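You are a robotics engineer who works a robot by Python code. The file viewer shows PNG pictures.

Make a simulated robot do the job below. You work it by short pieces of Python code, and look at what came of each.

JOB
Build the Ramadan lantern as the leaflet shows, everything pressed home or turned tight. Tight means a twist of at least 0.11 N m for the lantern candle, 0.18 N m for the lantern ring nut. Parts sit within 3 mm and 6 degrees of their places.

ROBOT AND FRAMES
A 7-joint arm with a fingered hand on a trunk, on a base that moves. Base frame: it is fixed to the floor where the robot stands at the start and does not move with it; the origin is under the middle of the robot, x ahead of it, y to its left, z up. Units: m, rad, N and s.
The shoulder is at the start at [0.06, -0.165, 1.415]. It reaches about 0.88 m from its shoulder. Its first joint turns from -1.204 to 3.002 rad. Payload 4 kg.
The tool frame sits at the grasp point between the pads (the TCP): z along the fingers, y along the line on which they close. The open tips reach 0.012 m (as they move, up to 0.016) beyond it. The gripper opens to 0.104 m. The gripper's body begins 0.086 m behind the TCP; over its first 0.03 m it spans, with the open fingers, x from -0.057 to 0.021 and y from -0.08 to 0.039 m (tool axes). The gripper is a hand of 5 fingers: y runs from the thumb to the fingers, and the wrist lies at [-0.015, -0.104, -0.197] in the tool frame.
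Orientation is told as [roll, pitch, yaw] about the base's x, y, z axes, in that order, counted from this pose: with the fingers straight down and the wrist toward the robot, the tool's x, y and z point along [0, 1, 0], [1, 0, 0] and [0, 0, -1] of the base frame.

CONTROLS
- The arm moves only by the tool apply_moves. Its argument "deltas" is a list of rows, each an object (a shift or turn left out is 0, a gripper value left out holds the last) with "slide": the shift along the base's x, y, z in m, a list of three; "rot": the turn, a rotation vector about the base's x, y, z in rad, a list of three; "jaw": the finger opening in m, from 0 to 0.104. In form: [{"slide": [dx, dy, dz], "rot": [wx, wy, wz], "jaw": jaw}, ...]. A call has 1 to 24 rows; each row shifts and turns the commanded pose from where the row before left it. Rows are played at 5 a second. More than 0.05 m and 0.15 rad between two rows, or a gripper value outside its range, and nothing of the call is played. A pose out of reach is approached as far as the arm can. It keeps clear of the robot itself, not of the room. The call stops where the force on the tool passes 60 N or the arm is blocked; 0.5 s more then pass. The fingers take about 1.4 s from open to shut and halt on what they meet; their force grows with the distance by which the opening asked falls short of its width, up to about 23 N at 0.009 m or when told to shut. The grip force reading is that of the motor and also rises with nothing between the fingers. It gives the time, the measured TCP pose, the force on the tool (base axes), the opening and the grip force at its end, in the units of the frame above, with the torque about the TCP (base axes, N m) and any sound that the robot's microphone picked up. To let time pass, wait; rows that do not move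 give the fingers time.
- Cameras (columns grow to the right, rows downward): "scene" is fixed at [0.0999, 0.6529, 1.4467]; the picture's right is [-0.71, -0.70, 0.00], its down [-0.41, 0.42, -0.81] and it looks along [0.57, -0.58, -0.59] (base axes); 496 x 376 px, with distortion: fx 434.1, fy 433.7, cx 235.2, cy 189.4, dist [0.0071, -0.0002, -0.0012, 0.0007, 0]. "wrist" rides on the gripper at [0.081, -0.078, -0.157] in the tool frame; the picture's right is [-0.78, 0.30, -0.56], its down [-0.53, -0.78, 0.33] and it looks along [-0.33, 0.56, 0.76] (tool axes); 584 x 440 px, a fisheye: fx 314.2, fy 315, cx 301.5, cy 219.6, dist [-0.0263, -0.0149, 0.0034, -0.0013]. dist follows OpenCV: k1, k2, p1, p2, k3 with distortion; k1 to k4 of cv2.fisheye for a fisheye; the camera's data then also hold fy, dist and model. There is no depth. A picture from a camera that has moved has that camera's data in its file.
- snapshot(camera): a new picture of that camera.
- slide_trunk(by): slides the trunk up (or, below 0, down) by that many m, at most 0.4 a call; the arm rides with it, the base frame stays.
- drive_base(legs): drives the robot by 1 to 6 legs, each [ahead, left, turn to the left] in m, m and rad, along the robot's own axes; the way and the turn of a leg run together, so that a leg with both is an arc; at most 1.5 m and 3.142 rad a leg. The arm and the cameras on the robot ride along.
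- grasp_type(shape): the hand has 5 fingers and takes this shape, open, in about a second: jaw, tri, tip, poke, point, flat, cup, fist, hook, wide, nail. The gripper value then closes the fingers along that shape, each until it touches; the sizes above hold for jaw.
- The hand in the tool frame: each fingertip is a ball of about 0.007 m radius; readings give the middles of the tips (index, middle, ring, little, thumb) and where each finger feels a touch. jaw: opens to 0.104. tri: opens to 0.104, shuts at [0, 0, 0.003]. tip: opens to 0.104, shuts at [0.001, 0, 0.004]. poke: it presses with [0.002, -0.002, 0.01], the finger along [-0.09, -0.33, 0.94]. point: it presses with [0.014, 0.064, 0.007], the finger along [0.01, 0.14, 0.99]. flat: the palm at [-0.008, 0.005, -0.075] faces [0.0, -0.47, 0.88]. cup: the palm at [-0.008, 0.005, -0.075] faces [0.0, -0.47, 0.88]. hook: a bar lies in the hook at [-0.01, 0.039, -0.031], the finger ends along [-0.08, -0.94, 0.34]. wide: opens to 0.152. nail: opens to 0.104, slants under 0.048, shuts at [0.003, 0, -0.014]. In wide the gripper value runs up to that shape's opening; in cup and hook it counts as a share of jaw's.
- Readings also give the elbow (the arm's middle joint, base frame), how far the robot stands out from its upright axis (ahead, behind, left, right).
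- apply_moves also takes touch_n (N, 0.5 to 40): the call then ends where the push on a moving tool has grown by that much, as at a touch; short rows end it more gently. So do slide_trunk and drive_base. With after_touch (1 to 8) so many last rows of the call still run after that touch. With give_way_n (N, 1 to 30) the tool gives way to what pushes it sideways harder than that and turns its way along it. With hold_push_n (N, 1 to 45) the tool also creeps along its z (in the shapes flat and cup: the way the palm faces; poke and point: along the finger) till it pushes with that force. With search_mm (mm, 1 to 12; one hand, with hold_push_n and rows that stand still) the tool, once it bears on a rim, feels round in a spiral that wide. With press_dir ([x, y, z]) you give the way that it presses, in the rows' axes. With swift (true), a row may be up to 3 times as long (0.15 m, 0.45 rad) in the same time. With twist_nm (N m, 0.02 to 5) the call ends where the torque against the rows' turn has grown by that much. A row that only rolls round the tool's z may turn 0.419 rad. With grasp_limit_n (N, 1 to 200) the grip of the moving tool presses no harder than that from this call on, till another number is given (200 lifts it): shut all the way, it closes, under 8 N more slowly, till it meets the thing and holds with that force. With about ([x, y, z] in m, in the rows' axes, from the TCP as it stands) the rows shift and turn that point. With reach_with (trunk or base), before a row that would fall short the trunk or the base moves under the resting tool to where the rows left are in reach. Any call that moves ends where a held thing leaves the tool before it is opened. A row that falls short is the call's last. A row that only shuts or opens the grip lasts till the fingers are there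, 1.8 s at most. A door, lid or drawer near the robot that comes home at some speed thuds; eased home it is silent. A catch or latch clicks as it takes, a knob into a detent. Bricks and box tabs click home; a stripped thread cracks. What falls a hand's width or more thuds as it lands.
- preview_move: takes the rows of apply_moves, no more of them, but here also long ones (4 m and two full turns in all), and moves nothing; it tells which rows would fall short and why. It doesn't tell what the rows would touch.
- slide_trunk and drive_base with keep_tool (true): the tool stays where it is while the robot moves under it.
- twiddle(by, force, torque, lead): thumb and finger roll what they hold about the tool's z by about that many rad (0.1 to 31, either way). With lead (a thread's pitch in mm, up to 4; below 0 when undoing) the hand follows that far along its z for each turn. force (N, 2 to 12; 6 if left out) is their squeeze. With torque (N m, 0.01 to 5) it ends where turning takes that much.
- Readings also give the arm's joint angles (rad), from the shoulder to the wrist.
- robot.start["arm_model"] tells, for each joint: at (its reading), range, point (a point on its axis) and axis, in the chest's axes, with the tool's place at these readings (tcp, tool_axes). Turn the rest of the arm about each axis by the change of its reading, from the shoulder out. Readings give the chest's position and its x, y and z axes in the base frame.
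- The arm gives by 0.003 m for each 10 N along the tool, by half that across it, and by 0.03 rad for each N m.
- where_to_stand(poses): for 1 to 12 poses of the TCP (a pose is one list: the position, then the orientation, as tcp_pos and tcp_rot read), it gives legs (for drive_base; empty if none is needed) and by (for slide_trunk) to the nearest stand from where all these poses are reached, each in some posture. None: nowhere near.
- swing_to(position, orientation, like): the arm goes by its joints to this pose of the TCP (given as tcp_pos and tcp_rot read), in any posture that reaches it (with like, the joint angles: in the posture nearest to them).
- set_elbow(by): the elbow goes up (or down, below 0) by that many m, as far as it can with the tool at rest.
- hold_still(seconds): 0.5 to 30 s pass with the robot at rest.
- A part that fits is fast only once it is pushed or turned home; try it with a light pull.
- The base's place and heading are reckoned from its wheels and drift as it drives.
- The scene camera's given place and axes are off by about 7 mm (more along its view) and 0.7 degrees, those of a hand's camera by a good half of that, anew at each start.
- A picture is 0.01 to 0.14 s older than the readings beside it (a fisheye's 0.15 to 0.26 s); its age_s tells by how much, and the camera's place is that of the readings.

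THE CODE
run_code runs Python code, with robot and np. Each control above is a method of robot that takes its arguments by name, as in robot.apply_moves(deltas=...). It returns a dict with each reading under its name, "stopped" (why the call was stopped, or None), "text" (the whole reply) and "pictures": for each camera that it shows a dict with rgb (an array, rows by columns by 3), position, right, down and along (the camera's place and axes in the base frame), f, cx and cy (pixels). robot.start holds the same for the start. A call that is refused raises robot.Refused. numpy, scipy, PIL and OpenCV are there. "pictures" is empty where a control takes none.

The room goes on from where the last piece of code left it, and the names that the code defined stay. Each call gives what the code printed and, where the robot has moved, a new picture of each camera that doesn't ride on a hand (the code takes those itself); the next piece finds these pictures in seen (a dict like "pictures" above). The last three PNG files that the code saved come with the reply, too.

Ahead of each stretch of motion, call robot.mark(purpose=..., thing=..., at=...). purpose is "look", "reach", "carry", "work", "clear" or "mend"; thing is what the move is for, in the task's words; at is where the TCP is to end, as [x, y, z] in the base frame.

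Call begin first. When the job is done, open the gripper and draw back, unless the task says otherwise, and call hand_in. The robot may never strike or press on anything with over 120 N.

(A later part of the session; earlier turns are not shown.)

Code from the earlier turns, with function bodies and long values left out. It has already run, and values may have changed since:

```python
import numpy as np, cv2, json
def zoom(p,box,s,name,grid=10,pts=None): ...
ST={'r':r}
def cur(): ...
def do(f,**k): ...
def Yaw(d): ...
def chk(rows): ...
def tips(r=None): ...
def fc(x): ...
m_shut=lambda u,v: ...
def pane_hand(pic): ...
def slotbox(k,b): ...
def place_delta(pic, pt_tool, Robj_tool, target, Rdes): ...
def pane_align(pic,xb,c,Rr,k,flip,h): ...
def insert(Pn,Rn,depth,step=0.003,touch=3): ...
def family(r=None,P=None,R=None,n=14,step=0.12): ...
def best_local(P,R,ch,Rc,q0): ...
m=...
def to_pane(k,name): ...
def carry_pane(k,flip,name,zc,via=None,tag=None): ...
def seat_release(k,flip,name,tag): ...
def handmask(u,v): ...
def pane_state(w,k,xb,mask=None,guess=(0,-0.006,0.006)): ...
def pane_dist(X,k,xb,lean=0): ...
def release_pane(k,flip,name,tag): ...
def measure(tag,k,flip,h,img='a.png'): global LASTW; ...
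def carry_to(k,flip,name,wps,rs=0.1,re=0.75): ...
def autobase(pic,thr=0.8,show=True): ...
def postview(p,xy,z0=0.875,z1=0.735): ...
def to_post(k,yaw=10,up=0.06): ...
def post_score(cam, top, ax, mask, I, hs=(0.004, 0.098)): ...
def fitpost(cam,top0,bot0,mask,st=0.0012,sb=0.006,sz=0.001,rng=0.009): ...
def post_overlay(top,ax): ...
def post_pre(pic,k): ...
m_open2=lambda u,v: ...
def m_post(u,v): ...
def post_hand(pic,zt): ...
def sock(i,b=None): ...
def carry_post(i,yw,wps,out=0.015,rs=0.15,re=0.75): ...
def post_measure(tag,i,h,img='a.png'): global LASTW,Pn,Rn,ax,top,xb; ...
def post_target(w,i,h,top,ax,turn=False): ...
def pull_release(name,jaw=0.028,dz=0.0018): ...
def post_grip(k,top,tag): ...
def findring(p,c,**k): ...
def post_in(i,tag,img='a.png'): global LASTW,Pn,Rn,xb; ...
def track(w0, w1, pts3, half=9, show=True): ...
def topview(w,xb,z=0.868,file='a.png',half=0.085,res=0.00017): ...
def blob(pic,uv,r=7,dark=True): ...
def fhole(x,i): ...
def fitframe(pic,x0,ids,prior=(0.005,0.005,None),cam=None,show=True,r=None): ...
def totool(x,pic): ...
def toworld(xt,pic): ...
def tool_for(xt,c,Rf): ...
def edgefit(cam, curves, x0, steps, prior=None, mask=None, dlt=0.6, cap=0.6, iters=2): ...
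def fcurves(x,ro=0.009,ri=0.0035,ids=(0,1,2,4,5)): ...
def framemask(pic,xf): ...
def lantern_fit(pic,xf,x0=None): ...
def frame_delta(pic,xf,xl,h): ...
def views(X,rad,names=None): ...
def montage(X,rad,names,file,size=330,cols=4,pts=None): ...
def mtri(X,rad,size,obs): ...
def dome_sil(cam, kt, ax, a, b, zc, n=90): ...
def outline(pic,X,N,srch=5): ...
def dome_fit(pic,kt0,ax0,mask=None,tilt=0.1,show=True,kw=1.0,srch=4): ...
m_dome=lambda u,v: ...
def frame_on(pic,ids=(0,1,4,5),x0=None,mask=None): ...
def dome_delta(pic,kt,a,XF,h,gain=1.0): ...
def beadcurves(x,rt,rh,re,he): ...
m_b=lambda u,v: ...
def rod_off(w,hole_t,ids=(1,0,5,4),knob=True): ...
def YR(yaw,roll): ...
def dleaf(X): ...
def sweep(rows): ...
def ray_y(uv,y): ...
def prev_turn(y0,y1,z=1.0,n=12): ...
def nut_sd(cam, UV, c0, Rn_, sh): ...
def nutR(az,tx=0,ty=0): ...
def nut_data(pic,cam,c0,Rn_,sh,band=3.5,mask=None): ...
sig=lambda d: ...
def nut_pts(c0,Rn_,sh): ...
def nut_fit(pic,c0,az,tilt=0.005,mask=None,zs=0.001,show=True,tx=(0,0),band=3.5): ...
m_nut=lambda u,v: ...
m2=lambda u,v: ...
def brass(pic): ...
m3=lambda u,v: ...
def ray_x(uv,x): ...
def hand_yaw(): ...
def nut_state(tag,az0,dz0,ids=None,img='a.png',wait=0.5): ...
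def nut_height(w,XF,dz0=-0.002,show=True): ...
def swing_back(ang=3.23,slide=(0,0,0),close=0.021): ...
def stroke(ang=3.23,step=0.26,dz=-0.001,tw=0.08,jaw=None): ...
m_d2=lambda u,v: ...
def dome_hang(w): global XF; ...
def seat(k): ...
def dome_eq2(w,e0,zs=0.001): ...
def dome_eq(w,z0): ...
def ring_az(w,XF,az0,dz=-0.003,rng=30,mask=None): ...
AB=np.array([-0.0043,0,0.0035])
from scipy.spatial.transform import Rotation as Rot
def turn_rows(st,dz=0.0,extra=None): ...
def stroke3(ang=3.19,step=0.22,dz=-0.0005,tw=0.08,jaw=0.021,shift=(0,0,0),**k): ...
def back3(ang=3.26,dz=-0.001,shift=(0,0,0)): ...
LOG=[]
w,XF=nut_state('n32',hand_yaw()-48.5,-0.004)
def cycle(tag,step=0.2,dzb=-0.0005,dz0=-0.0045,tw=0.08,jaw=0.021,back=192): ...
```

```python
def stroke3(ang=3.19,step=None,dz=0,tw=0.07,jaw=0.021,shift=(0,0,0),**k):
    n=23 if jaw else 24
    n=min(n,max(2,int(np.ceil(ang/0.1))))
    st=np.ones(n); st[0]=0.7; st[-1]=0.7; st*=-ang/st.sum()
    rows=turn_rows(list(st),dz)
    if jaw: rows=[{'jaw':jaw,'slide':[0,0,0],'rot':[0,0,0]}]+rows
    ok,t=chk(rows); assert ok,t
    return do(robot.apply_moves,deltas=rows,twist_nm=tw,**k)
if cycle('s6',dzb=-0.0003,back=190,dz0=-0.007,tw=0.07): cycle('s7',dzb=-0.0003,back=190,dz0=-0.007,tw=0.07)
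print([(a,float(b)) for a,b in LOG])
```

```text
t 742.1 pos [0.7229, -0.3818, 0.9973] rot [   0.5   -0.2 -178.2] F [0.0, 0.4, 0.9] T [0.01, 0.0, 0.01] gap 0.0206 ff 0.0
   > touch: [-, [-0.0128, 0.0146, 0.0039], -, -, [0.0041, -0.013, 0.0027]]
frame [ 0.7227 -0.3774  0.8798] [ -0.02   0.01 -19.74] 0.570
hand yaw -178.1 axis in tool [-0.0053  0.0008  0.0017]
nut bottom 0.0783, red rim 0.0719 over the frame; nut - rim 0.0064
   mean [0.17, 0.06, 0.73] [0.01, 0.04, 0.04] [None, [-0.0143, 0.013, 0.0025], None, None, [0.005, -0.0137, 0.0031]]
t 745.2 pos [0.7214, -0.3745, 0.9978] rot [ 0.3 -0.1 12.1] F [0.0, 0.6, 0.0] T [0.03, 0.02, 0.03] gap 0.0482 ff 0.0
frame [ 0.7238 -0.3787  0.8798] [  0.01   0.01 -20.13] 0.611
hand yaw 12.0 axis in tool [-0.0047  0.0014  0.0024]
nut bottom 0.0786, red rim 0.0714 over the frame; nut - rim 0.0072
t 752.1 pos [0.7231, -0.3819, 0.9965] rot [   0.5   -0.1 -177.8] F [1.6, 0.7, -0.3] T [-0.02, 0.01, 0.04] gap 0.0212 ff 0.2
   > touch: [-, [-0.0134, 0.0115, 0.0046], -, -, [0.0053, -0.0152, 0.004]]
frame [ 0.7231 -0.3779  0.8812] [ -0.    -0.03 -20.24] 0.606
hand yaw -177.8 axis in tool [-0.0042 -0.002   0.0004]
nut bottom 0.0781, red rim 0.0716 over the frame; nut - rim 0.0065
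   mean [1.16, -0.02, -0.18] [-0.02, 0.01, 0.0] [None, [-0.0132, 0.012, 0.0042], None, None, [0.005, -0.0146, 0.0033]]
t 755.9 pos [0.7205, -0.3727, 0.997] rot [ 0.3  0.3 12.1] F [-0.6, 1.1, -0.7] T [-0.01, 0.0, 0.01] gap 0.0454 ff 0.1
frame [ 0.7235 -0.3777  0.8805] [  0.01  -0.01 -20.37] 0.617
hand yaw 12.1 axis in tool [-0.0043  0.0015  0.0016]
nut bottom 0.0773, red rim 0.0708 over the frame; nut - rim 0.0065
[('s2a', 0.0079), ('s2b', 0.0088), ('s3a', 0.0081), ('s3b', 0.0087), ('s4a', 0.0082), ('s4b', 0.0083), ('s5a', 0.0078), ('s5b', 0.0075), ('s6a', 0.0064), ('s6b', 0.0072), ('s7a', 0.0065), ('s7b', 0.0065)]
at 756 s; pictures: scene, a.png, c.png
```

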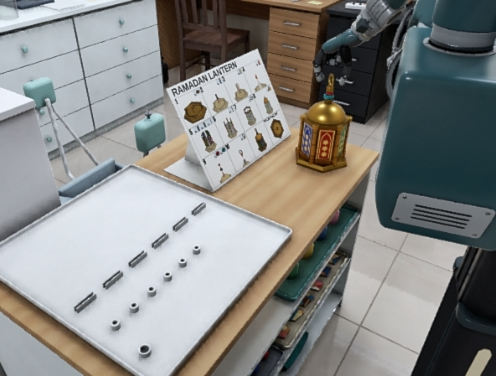

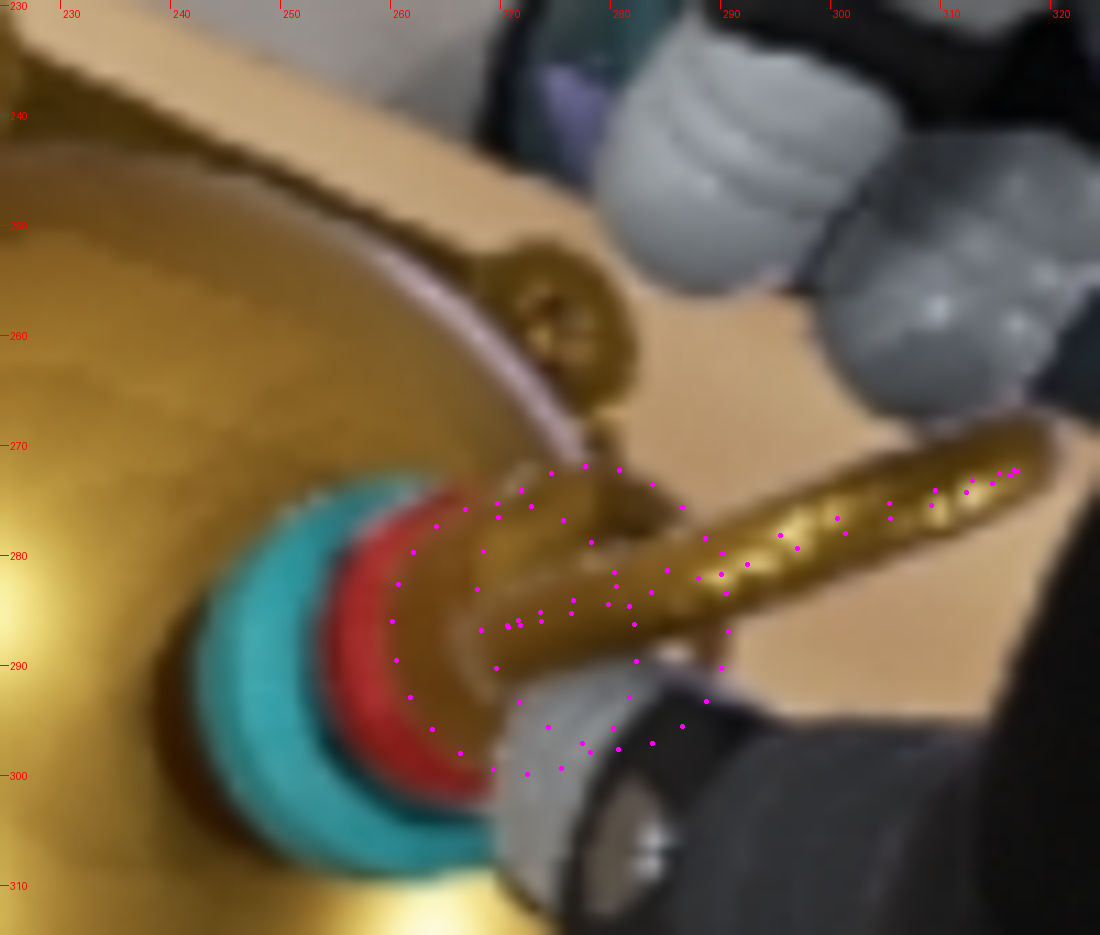

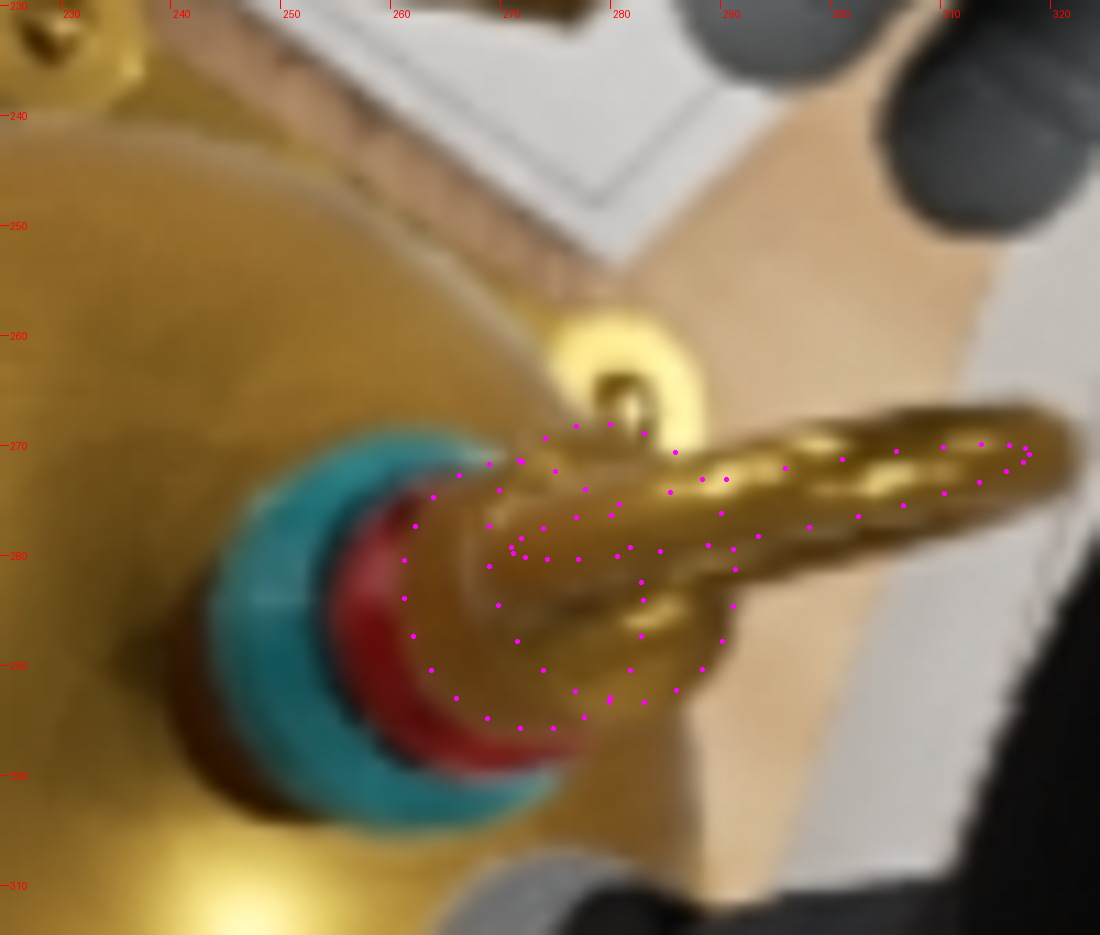

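```python
SHIFT=np.zeros(3)
def stroke3(ang=3.19,step=None,dz=0,tw=0.07,jaw=0.021,**k):
    global SHIFT
    n=23 if jaw else 24
    n=min(n,max(2,int(np.ceil(ang/0.1))))
    st=np.ones(n); st[0]=0.7; st[-1]=0.7; st*=-ang/st.sum()
    rows=turn_rows(list(st),dz); rows[0]['slide']=(np.array(rows[0]['slide'])+SHIFT).tolist(); SHIFT=np.zeros(3)
    if jaw: rows=[{'jaw':jaw,'slide':[0,0,0],'rot':[0,0,0]}]+rows
    ok,t=chk(rows); assert ok,t
    return do(robot.apply_moves,deltas=rows,twist_nm=tw,**k)
SHIFT=np.array([0.001,0,-0.001])
if cycle('s8',dzb=-0.0003,back=190,dz0=-0.008,tw=0.07): cycle('s9',dzb=-0.0003,back=190,dz0=-0.008,tw=0.07)
print([(a,float(b)) for a,b in LOG][-6:])
```

```text
t 762.9 pos [0.7223, -0.3818, 0.9971] rot [   0.2   -0.2 -178.2] F [1.2, -0.2, -0.7] T [-0.01, 0.02, 0.04] gap 0.022 ff 0.1
   > touch: [-, [-0.0122, 0.0132, 0.0038], -, -, [0.0042, -0.0148, 0.0032]]
frame [ 0.723  -0.3784  0.8816] [ -0.08   0.03 -20.08] 0.578
hand yaw -178.2 axis in tool [-0.0047 -0.0009 -0.0008]
nut bottom 0.0775, red rim 0.0706 over the frame; nut - rim 0.0069
   mean [1.24, 0.52, -0.53] [0.06, -0.03, 0.04] [None, [-0.013, 0.012, 0.003], None, None, [0.0047, -0.0149, 0.0029]]
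t 766.6 pos [0.7212, -0.3742, 0.9962] rot [ 0.3 -0.1 11.7] F [1.3, -0.5, -0.1] T [0.0, -0.02, 0.01] gap 0.0483 ff 0.0
frame [ 0.7238 -0.378   0.8811] [  0.01  -0.01 -20.15] 0.634
hand yaw 11.7 axis in tool [-0.0047  0.0005  0.0011]
nut bottom 0.0768, red rim 0.0708 over the frame; nut - rim 0.0060
t 770.1 pos [0.7268, -0.3749, 0.9956] rot [  0.4   0.3 -45. ] F [0.1, 0.3, -0.6] T [0.02, 0.0, 0.05] gap 0.0212 ff 0.8
   > touch: [-, [-0.0134, 0.0141, 0.0048], -, -, [0.0039, -0.0136, 0.004]]
   > stopped in row 9: the torque grew by the amount asked; the commanded pose is now the measured one
STOP stopped in row 9: the torque grew by the amount asked; the commanded pose is now the measured one
[('s6a', 0.0064), ('s6b', 0.0072), ('s7a', 0.0065), ('s7b', 0.0065), ('s8a', 0.0069), ('s8b', 0.006)]
at 770 s; pictures: scene, a.png, c.png
```

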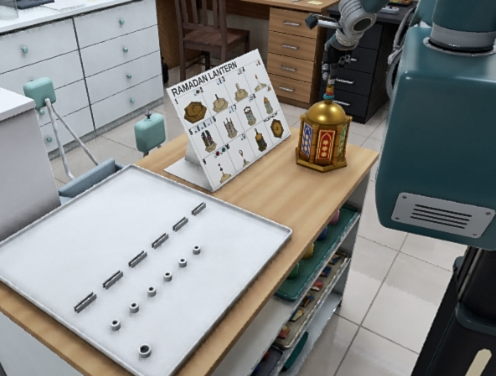

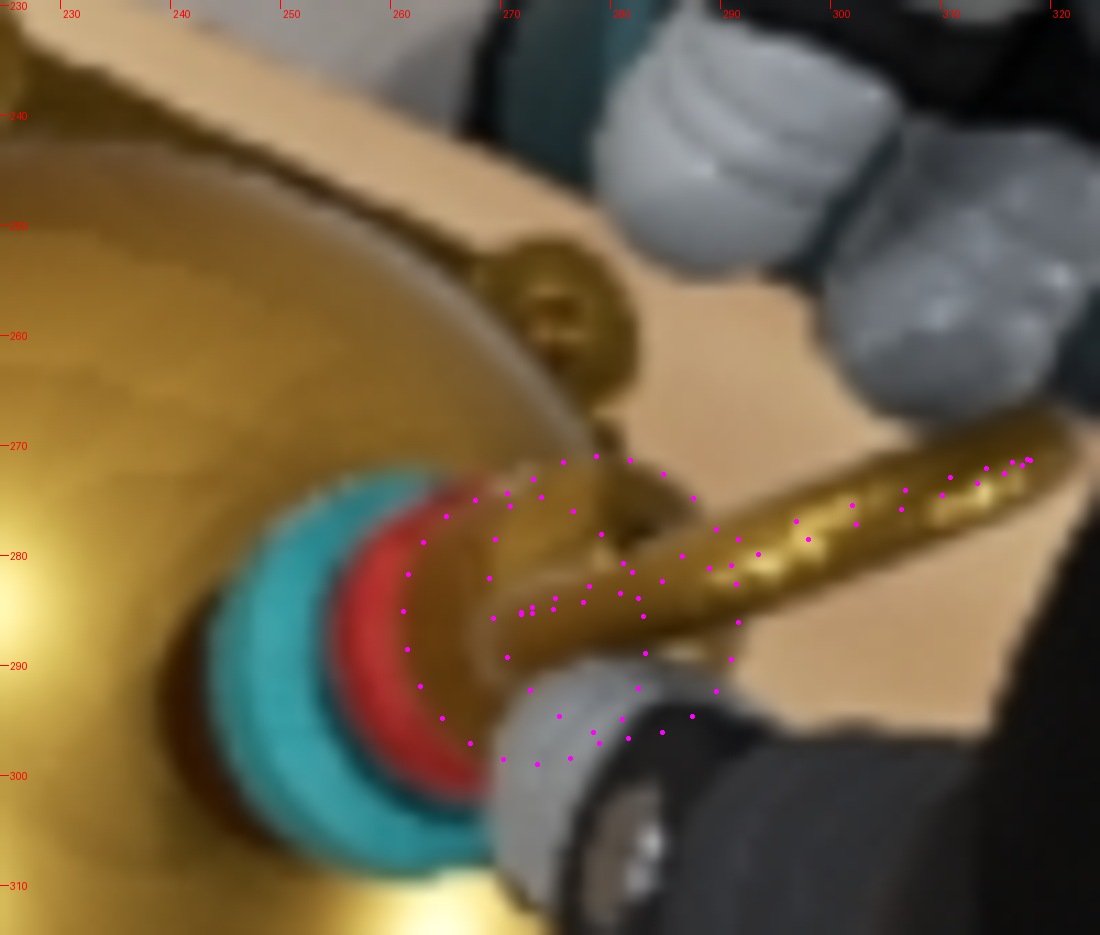

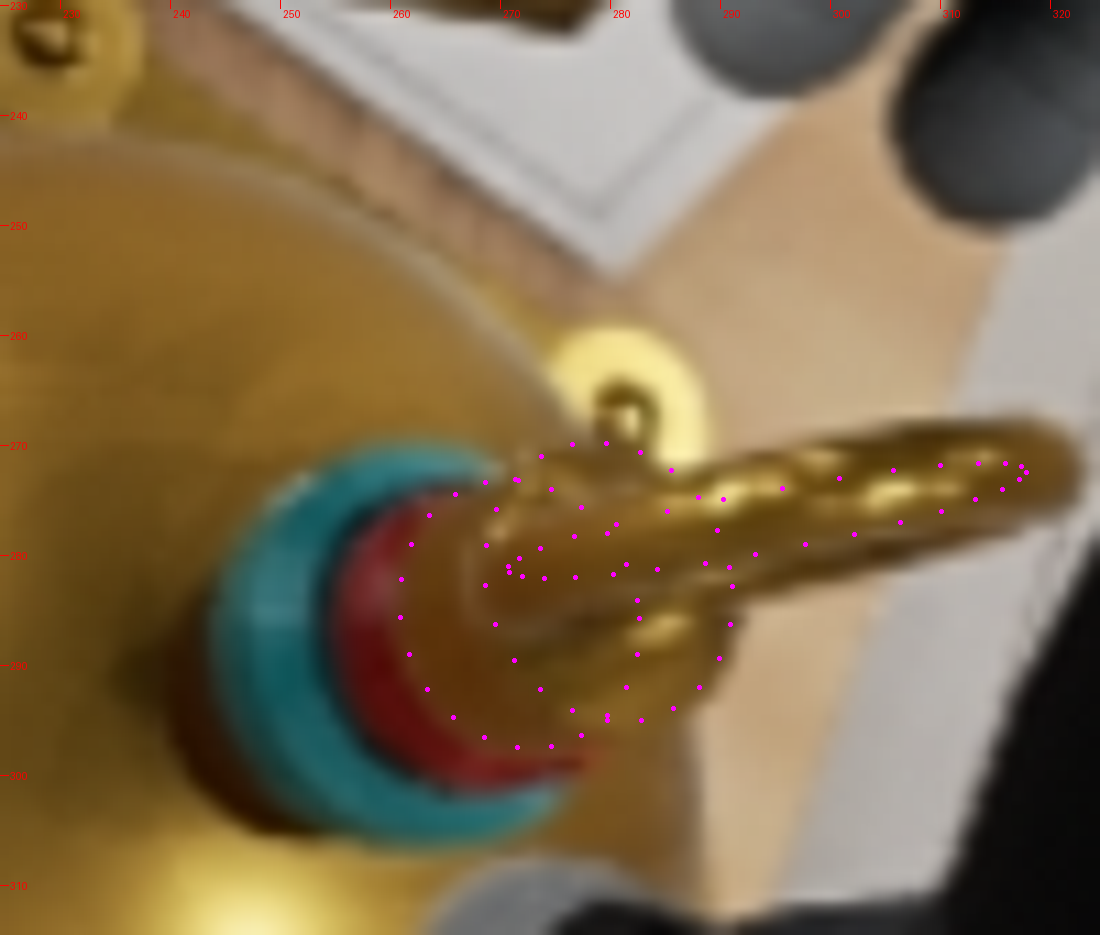

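```python
def feel(n=4,show=True):
    T=[];F=[];G=[];FF=[];TP=[]
    for i in range(n):
        r=robot.hold_still(seconds=0.5); ST['r']=r
        T.append(r['torque']);F.append(r['mean force']);G.append(r['finger_gap']);FF.append(r['finger_force']);TP.append(r['fingertips'])
        if 'heard' in r['text']: print('HEARD',r['text'])
    T=np.array(T);F=np.mean(F,0);R_=cur()[1]
    Tm=T.mean(0); ta=Tm-np.cross(R_@AB,F)
    if show: print('yaw %.1f F %s (tool %s) Tz %.3f about rod %.3f (sd %.3f) gap %.4f ff %.1f'%(hand_yaw(),F.round(2),(R_.T@F).round(2),Tm[2],ta[2],T[:,2].std(),np.mean(G),np.mean(FF)),'mid',np.mean(TP,0)[1].round(4),'thumb',np.mean(TP,0)[4].round(4),r.get('touch'))
    return F,ta[2]
F,tz=feel(3)
w,XF=nut_state('n40',hand_yaw()-47,-0.008,wait=0); h=nut_height(w,XF,dz0=-0.008)
zoom(robot.snapshot(camera='scene')['pictures']['scene'],(285,60,365,180),8,'b.png')
```

```text
yaw -45.0 F [ 0.87  0.49 -0.03] (tool [0.96 0.27 0.04]) Tz 0.063 about rod 0.062 (sd 0.012) gap 0.0212 ff 0.5 mid [-0.0075  0.0168  0.0041] thumb [ 0.0001 -0.0207  0.0031] [None, [-0.0131, 0.0147, 0.005], None, None, [0.0035, -0.0136, 0.0044]]
frame [ 0.7236 -0.3788  0.8804] [ -0.01  -0.   -20.11] 0.641
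hand yaw -45.0 axis in tool [-0.0051  0.0002  0.0021]
nut bottom 0.0773, red rim 0.0714 over the frame; nut - rim 0.0059
at 772 s; pictures: scene, a.png, b.png
```

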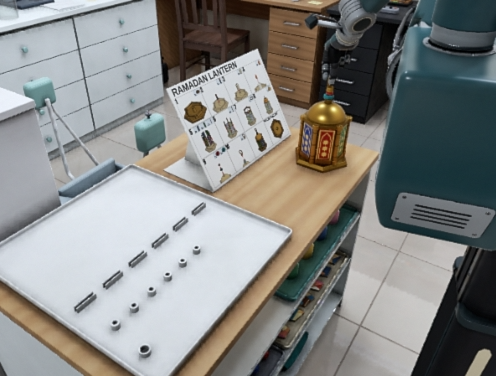

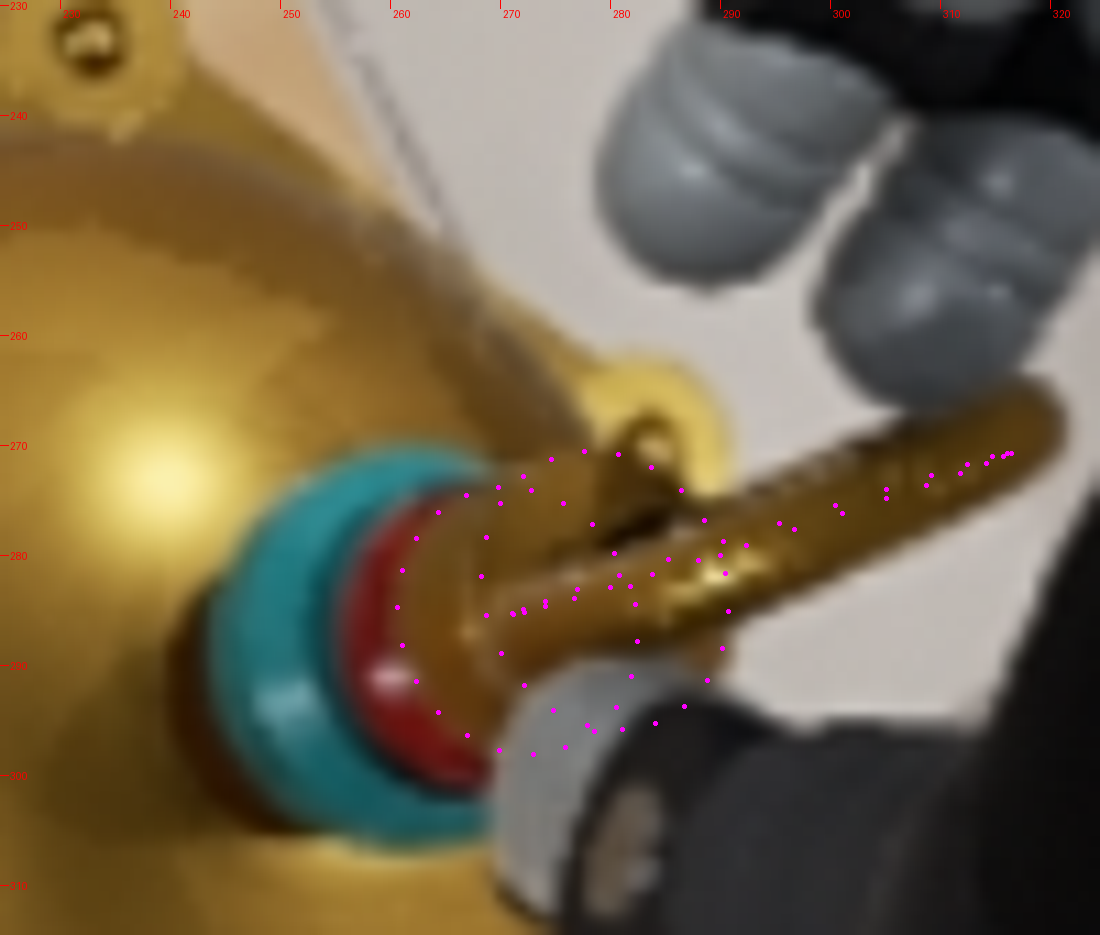

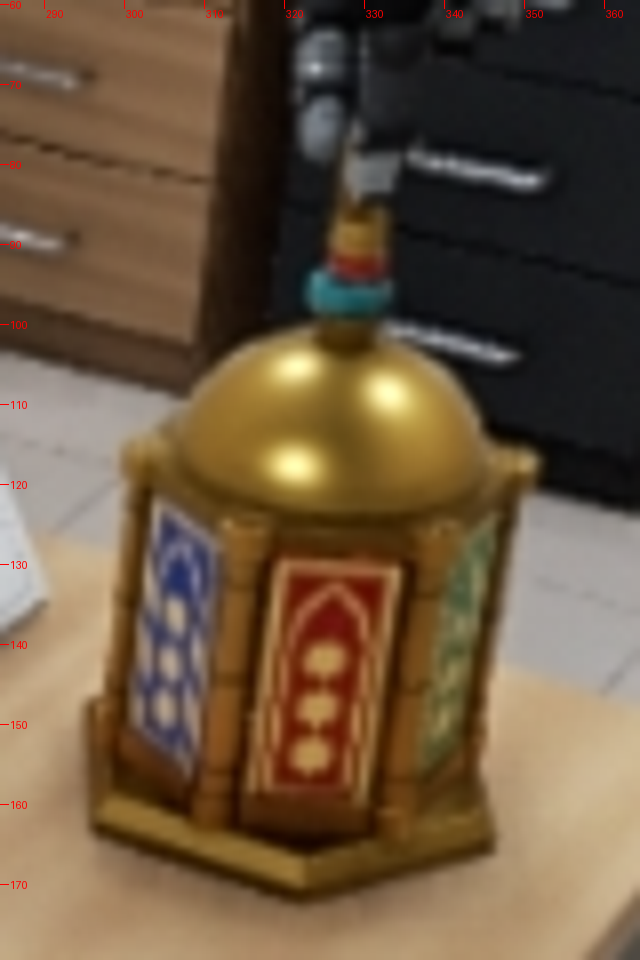

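```python
def nudge(a,F,k=0.0003,dz=0.0):
    rows=turn_rows([-a/2,-a/2],dz)
    s=np.array([F[0],F[1],0])*k; n=np.linalg.norm(s)
    if n>0.0006: s*=0.0006/n
    rows[0]['slide']=(np.array(rows[0]['slide'])+s).tolist()
    r=robot.apply_moves(deltas=rows); ST['r']=r
    if r['stopped'] or 'heard' in r['text']: print('!!',r['text'])
    return r
for i in range(4):
    r=nudge(0.05,F)
    F,tz=feel(2)
    if r['stopped'] or 'heard' in r['text'] or np.hypot(F[0],F[1])>1.8 or tz>0.2: break
```

```text
yaw -48.0 F [ 0.92  0.64 -0.5 ] (tool [1.11 0.15 0.51]) Tz 0.060 about rod 0.059 (sd 0.020) gap 0.0211 ff 0.6 mid [-0.0075  0.0178  0.0045] thumb [-0.0012 -0.0198  0.0032] [None, [-0.0123, 0.0137, 0.0051], None, None, [0.0037, -0.0155, 0.0036]]
yaw -50.6 F [0.27 0.42 0.68] (tool [ 0.48 -0.15 -0.67]) Tz 0.045 about rod 0.046 (sd 0.005) gap 0.0212 ff 1.9 mid [-0.0088  0.0175  0.0042] thumb [-0.0002 -0.019   0.0028] [None, [-0.013, 0.014, 0.0036], None, None, [0.0026, -0.0141, 0.0027]]
yaw -53.6 F [ 2.26 -0.    1.2 ] (tool [ 1.82  1.34 -1.2 ]) Tz 0.145 about rod 0.139 (sd 0.015) gap 0.0206 ff 2.4 mid [-0.008   0.0188  0.0049] thumb [-0.0013 -0.0181  0.0026] [None, [-0.012, 0.0165, 0.0045], None, None, [0.004, -0.0137, 0.0041]]
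at 778 s; pictures: scene
```

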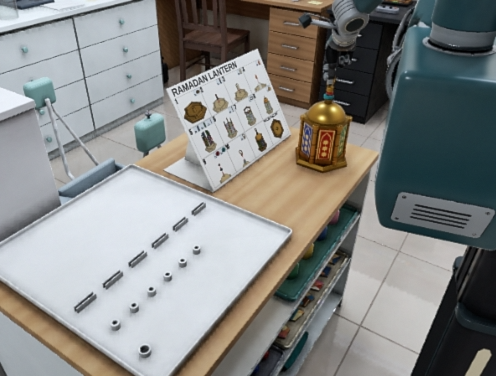

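```python
r=nudge(0.0001,F,k=0.0003,dz=-0.0005); F,tz=feel(2)
if np.hypot(F[0],F[1])>1.4:
    r=nudge(0.0001,F,k=0.0003,dz=-0.0003); F,tz=feel(2)
print(cur()[0])
```

```text
yaw -53.5 F [1.28 1.1  0.88] (tool [ 1.69 -0.13 -0.86]) Tz 0.100 about rod 0.101 (sd 0.000) gap 0.0224 ff 3.6 mid [-0.0086  0.0177  0.004 ] thumb [-0.0002 -0.0199  0.003 ] [None, [-0.0124, 0.015, 0.0036], None, None, [0.0035, -0.0144, 0.0025]]
yaw -53.7 F [ 0.24  0.55 -0.04] (tool [ 0.52 -0.3   0.05]) Tz 0.075 about rod 0.076 (sd 0.015) gap 0.0209 ff 2.1 mid [-0.0083  0.0181  0.0035] thumb [-0.0013 -0.0198  0.0029] [None, [-0.013, 0.0139, 0.0045], None, None, [0.0031, -0.0151, 0.0042]]
[ 0.7268 -0.3741  0.9965]
at 782 s; pictures: scene
```

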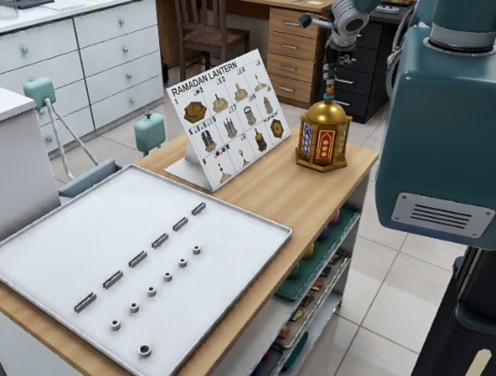

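```python
HIST=[]
def tighten(n=5,a=0.04,goal=0.21,ff=0.6):
    global F,tz
    for i in range(n):
        R_=cur()[1]; lat=np.hypot(F[0],F[1])
        r=nudge(a if lat<1.4 else 0.0001,F+(R_@np.array([ff,0,0]) if lat<1.4 else 0),dz=-0.0002 if F[2]<1.0 else 0)
        F,tz=feel(2); HIST.append((hand_yaw(),tz))
        if r['stopped'] or 'heard' in r['text'] or np.hypot(F[0],F[1])>2.4 or tz>goal or ST['r']['finger_gap']>0.027: break
tighten(6)
```

```text
yaw -55.9 F [0.73 0.16 2.1 ] (tool [ 0.7   0.27 -2.1 ]) Tz 0.135 about rod 0.134 (sd 0.005) gap 0.0205 ff 1.7 mid [-0.0089  0.0183  0.0038] thumb [-0.0008 -0.0193  0.0022] [None, [-0.0124, 0.0161, 0.004], None, None, [0.0019, -0.015, 0.0037]]
yaw -58.0 F [1.14 0.99 1.14] (tool [ 1.5  -0.24 -1.13]) Tz 0.090 about rod 0.091 (sd 0.010) gap 0.0222 ff 2.5 mid [-0.0087  0.0187  0.0042] thumb [-0.0014 -0.02    0.0032] [None, [-0.0121, 0.0162, 0.0043], None, None, [0.0007, -0.0133, 0.0033]]
yaw -58.1 F [0.35 0.5  1.42] (tool [ 0.57 -0.24 -1.42]) Tz 0.095 about rod 0.096 (sd 0.005) gap 0.0215 ff 1.6 mid [-0.0084  0.0179  0.004 ] thumb [-0.0011 -0.0209  0.0031] [None, [-0.0132, 0.0149, 0.0042], None, None, [0.0025, -0.0148, 0.0043]]
yaw -60.6 F [1.4  0.46 0.56] (tool [ 1.45  0.28 -0.54]) Tz 0.115 about rod 0.114 (sd 0.005) gap 0.0208 ff 1.4 mid [-0.0087  0.0192  0.0048] thumb [-0.002  -0.0207  0.0036] [None, [-0.0126, 0.0169, 0.0052], None, None, [0.0007, -0.0132, 0.0045]]
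yaw -60.5 F [0.28 0.88 1.61] (tool [ 0.69 -0.64 -1.6 ]) Tz 0.075 about rod 0.078 (sd 0.005) gap 0.0209 ff 2.5 mid [-0.0085  0.018   0.0045] thumb [-0.0027 -0.021   0.0039] [None, [-0.0133, 0.0153, 0.0042], None, None, [0.0003, -0.0144, 0.0043]]
yaw -63.0 F [ 0.24  1.74 -0.2 ] (tool [ 1.01 -1.44  0.21]) Tz 0.105 about rod 0.111 (sd 0.025) gap 0.0215 ff 2.6 mid [-0.0083  0.0179  0.0042] thumb [-0.0006 -0.0213  0.0032] [None, [-0.0139, 0.0154, 0.0042], None, None, [-0.0008, -0.0153, 0.0042]]
at 793 s; pictures: scene
```

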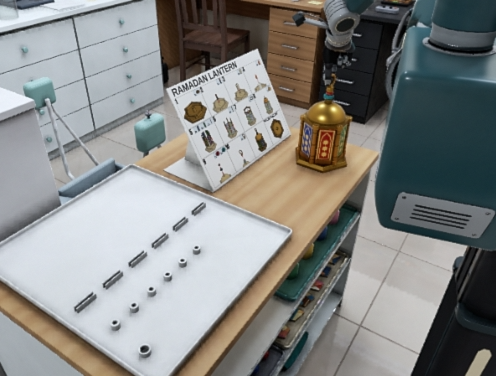

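```python
w,XF=nut_state('n41',hand_yaw()-40,-0.008,wait=0); h=nut_height(w,XF,dz0=-0.008); raz=ring_az(w,XF,hand_yaw()-40,dz=-0.008)
print(ST['r']['text'])
w0=W['n40'] if 'W' in globals() and 'n40' in W else None
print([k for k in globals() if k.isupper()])
```

```text
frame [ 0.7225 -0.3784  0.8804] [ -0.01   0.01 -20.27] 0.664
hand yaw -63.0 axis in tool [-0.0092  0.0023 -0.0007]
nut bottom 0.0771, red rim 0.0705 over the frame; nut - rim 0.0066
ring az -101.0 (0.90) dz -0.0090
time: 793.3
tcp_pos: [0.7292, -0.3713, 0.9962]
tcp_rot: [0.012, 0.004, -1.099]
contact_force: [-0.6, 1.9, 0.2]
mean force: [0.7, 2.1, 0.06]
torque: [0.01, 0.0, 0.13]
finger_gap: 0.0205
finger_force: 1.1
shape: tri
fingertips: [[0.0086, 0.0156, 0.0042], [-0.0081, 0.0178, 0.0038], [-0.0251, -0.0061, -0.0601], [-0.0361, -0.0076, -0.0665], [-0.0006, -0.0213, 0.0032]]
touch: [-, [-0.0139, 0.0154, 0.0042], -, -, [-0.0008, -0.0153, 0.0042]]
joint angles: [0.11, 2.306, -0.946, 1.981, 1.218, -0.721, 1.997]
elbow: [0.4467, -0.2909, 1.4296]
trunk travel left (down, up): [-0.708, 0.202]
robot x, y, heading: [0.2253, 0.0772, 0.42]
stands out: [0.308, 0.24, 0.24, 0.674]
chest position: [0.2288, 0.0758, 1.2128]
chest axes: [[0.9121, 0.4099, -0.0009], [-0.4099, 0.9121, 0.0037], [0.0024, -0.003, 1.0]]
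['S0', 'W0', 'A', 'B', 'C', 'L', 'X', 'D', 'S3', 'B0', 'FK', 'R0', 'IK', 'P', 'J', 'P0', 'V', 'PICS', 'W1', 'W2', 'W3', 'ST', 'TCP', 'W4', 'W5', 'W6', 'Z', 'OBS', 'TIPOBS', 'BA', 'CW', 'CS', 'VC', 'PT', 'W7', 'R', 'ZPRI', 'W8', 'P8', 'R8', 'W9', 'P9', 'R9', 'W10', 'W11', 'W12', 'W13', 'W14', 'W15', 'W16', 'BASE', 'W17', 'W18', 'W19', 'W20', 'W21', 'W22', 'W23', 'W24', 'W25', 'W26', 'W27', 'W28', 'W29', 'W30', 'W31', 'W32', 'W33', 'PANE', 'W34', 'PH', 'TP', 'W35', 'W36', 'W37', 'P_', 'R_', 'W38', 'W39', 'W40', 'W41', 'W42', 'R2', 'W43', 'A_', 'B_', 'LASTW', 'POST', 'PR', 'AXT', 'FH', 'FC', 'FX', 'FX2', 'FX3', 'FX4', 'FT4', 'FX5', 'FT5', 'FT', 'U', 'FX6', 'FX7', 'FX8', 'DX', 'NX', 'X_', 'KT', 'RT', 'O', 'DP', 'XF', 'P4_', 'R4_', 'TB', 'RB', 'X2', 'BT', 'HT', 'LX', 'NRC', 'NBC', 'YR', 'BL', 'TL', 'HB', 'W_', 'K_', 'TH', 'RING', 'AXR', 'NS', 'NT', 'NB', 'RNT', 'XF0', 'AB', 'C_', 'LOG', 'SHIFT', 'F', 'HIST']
at 793 s; pictures: a.png
```

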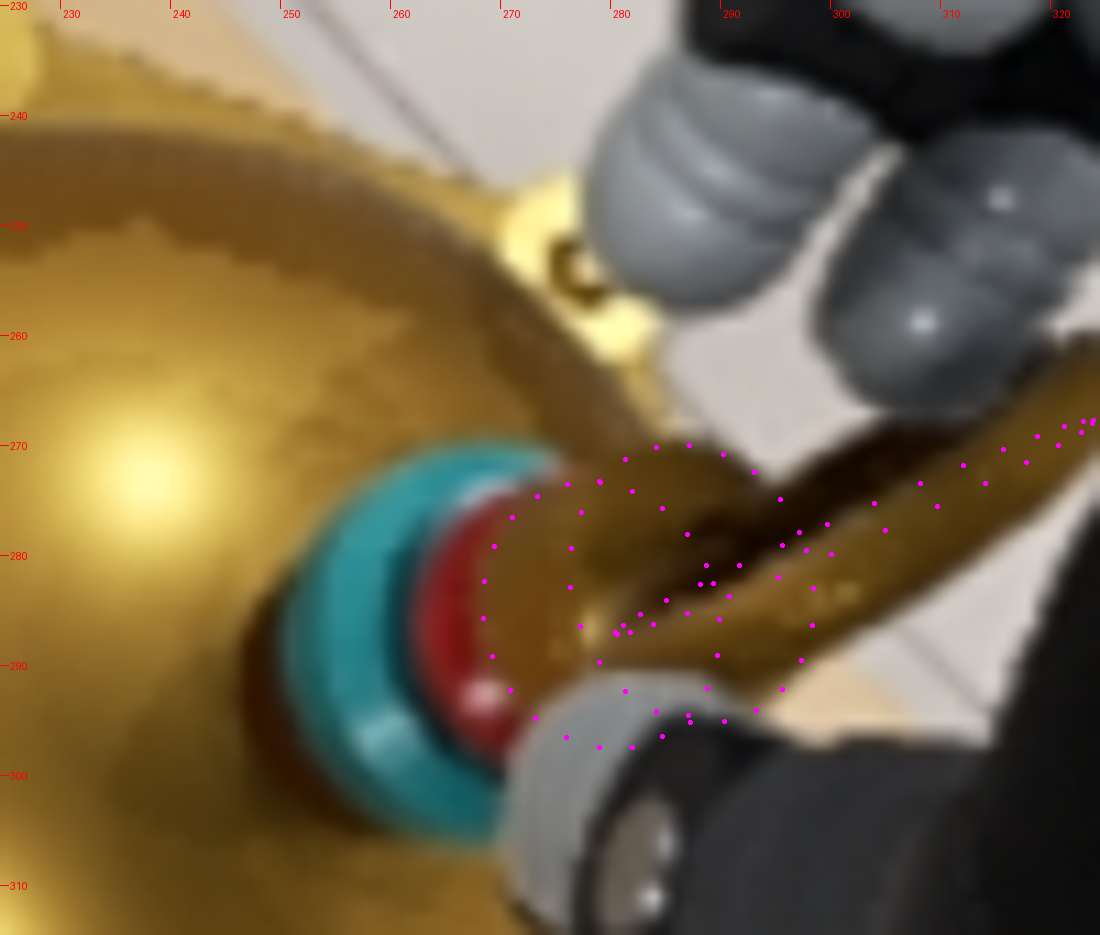

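```python
P_,R_=cur()
ax=P_+R_@np.array([-0.0092,0.0018,0.0035])
R2=Yaw(-31); Pt=ax-R2@AB; Pt[2]=P_[2]-0.0042
print(Pt)
robot.mark(purpose='mend',thing='ring nut',at=Pt.round(4).tolist())
rv=Rot.from_matrix(R2@R_.T).as_rotvec()
fr=[0.15,0.25,0.25,0.22,0.13]; fs=[0.0,0.15,0.3,0.35,0.2]
rows=[{'rot':(rv*a).tolist(),'slide':((Pt-P_)*b).tolist()} for a,b in zip(fr,fs)]+[{'jaw':0.012}]
r=do(robot.apply_moves,deltas=rows)
F,tz=feel(2)
w,XF=nut_state('n42',-96.5,-0.008,wait=0); raz=ring_az(w,XF,-96.5,dz=-0.008)
```

```text
[ 0.7241 -0.3734  0.992 ]
t 794.9 pos [0.7253, -0.3754, 0.9935] rot [  0.1   0.  -36.2] F [0.2, -0.4, 0.7] T [-0.04, 0.0, 0.03] gap 0.0223 ff 0.1
   > stopped in row 5: the held thing left the tool; the commanded pose is now the measured one
yaw -36.2 F [-0.06 -0.16  0.02] (tool [-0.17  0.05 -0.02]) Tz 0.020 about rod 0.020 (sd 0.000) gap 0.0223 ff 0.0 mid [-0.0093  0.0174  0.0039] thumb [ 0.0001 -0.018   0.0029] None
frame [ 0.7237 -0.3796  0.8802] [  0.01   0.01 -20.25] 0.648
hand yaw -36.2 axis in tool [-0.0037  0.0002 -0.0034]
ring az -88.7 (0.95) dz -0.0088
at 796 s; pictures: scene, a.png
```

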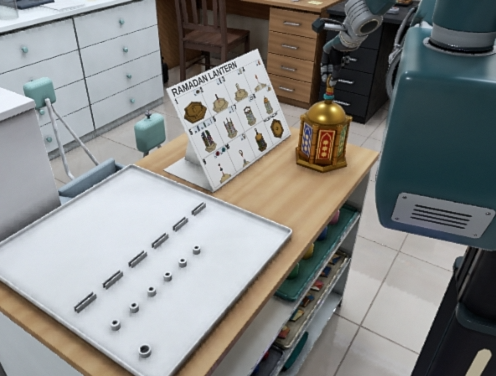

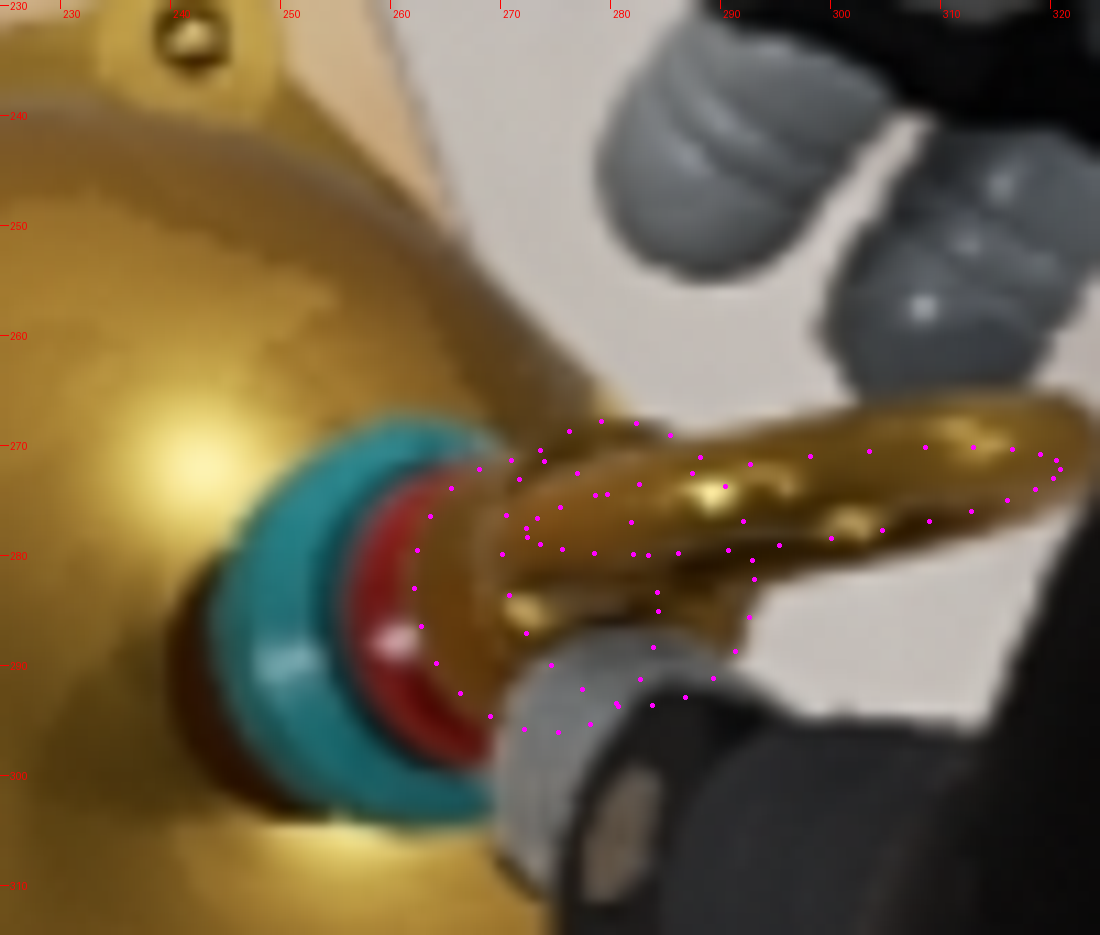

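```python
rows=turn_rows([0.07,0.06],-0.0015)+[{'jaw':0.012}]
r=do(robot.apply_moves,deltas=rows)
F0,tz0=feel(6)
w,XF=nut_state('n43',-94,-0.008,wait=0); raz=ring_az(w,XF,-94,dz=-0.008); tips()
```

```text
t 797.9 pos [0.7241, -0.3751, 0.9918] rot [ -0.1  -0.3 -28.8] F [2.0, 0.1, 0.8] T [-0.06, -0.01, 0.08] gap 0.0137 ff 8.2
   > touch: [-, [-0.0132, 0.0076, 0.0072], -, -, [0.0052, -0.0075, -0.0087]]
yaw -28.9 F [0.88 0.21 0.22] (tool [ 0.6   0.67 -0.22]) Tz 0.008 about rod 0.005 (sd 0.016) gap 0.0122 ff 0.4 mid [-0.0089  0.0125  0.004 ] thumb [-0.0003 -0.0128  0.0028] [None, [-0.0141, 0.0095, 0.0052], None, None, None]
frame [ 0.7231 -0.3782  0.8814] [ -0.01  -0.02 -20.14] 0.641
hand yaw -28.9 axis in tool [-0.0032  0.0006 -0.0054]
ring az -86.0 (0.94) dz -0.0095
   tips [[0.0086, 0.0133, 0.0041], [-0.0089, 0.012, 0.0038], [-0.0253, -0.0071, -0.0556], [-0.036, -0.0082, -0.0624], [-0.0003, -0.0142, 0.0034]]
at 801 s; pictures: scene, a.png
```

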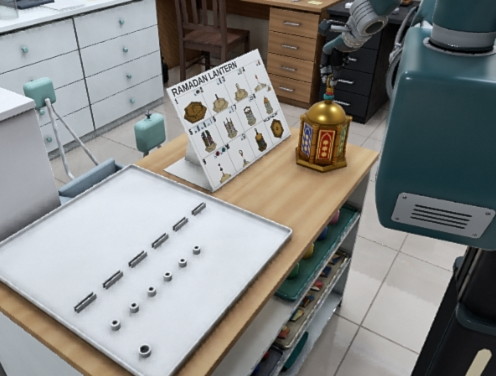

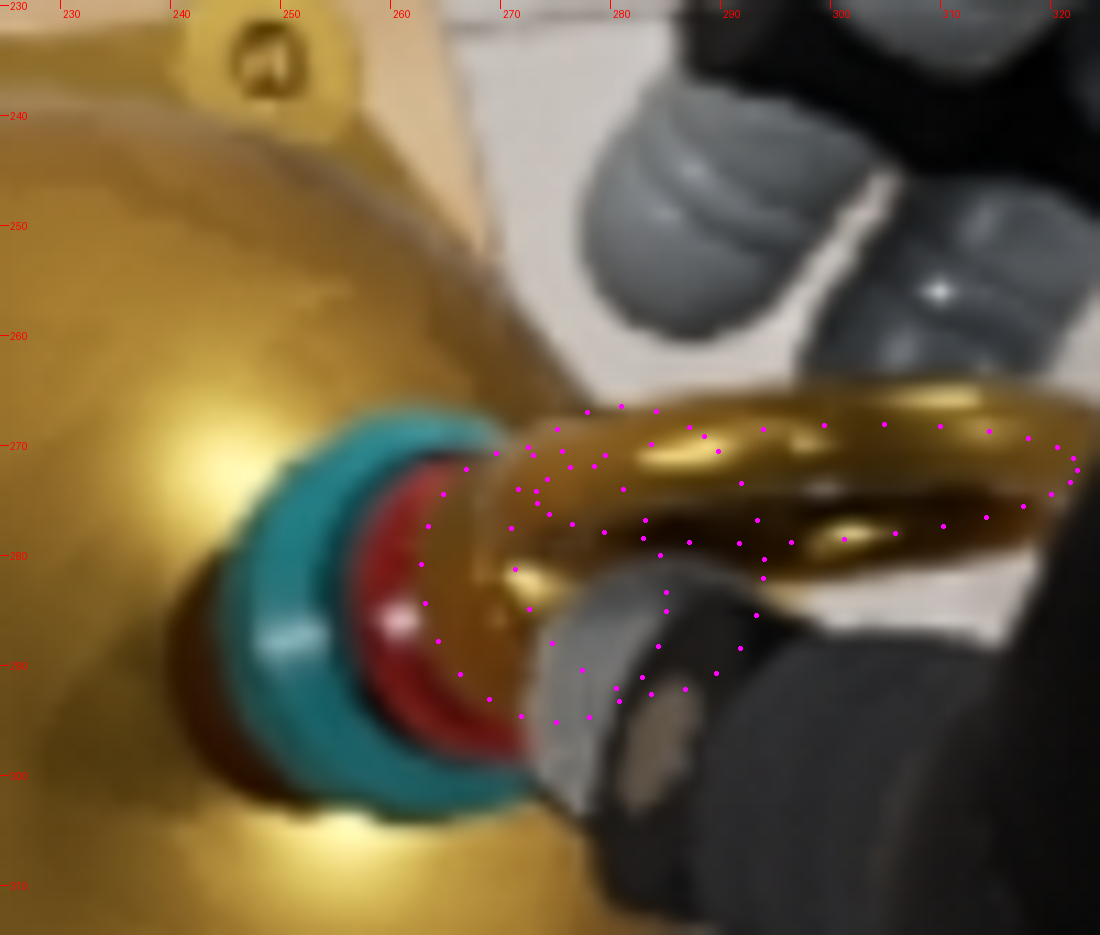

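```python
robot.mark(purpose='work',thing='ring nut',at=[0.7255,-0.376,0.992])
F,tz=F0,tz0
def tighten(n=5,a=0.05,goal=0.215,k=0.00025):
    global F,tz
    for i in range(n):
        lat=np.hypot(F[0],F[1])
        r=nudge(a if lat<1.5 else 0.0001,F if lat>0.6 else 0*F,k=k)
        F,tz=feel(2); HIST.append((hand_yaw(),tz))
        if r['stopped'] or 'heard' in r['text'] or np.hypot(F[0],F[1])>2.5 or tz>goal or F[2]<-2.5: break
tighten(5)
w,XF=nut_state('n44',-92,-0.008,wait=0)
```

```text
!! time: 801.6
tcp_pos: [0.7233, -0.375, 0.991]
tcp_rot: [-0.001, -0.003, -0.506]
contact_force: [0.9, -0.1, -0.2]
torque: [0.0, 0.0, -0.03]
finger_gap: 0.0128
finger_force: 0.0
shape: tri
fingertips: [[0.0086, 0.0133, 0.0041], [-0.0089, 0.012, 0.0038], [-0.0253, -0.0071, -0.0556], [-0.036, -0.0082, -0.0624], [-0.0003, -0.0142, 0.0034]]
touch: [-, [-0.0131, 0.0092, 0.0052], -, -, -]
joint angles: [0.229, 2.342, -1.175, 1.979, 0.955, -0.26, 1.646]
elbow: [0.4145, -0.2972, 1.4329]
joints allow a turn about the tool's z of: [2.967, -6.283]
trunk travel left (down, up): [-0.708, 0.202]
robot x, y, heading: [0.2253, 0.0772, 0.42]
stands out: [0.309, 0.24, 0.24, 0.673]
chest position: [0.2288, 0.0739, 1.2133]
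chest axes: [[0.9122, 0.4097, -0.0005], [-0.4097, 0.9122, 0.0041], [0.0021, -0.0036, 1.0]]
stopped in row 2: the held thing left the tool; the commanded pose is now the measured one
yaw -29.0 F [0.59 0.12 0.2 ] (tool [ 0.39  0.46 -0.19]) Tz 0.000 about rod -0.002 (sd 0.010) gap 0.0128 ff 0.1 mid [-0.0089  0.012   0.0038] thumb [-0.0003 -0.0142  0.0034] [None, [-0.0138, 0.0094, 0.0052], None, None, None]
frame [ 0.723  -0.3779  0.8814] [  0.     0.   -20.26] 0.643
hand yaw -29.0 axis in tool [-0.0031  0.0006 -0.0058]
at 803 s; pictures: scene, a.png
```

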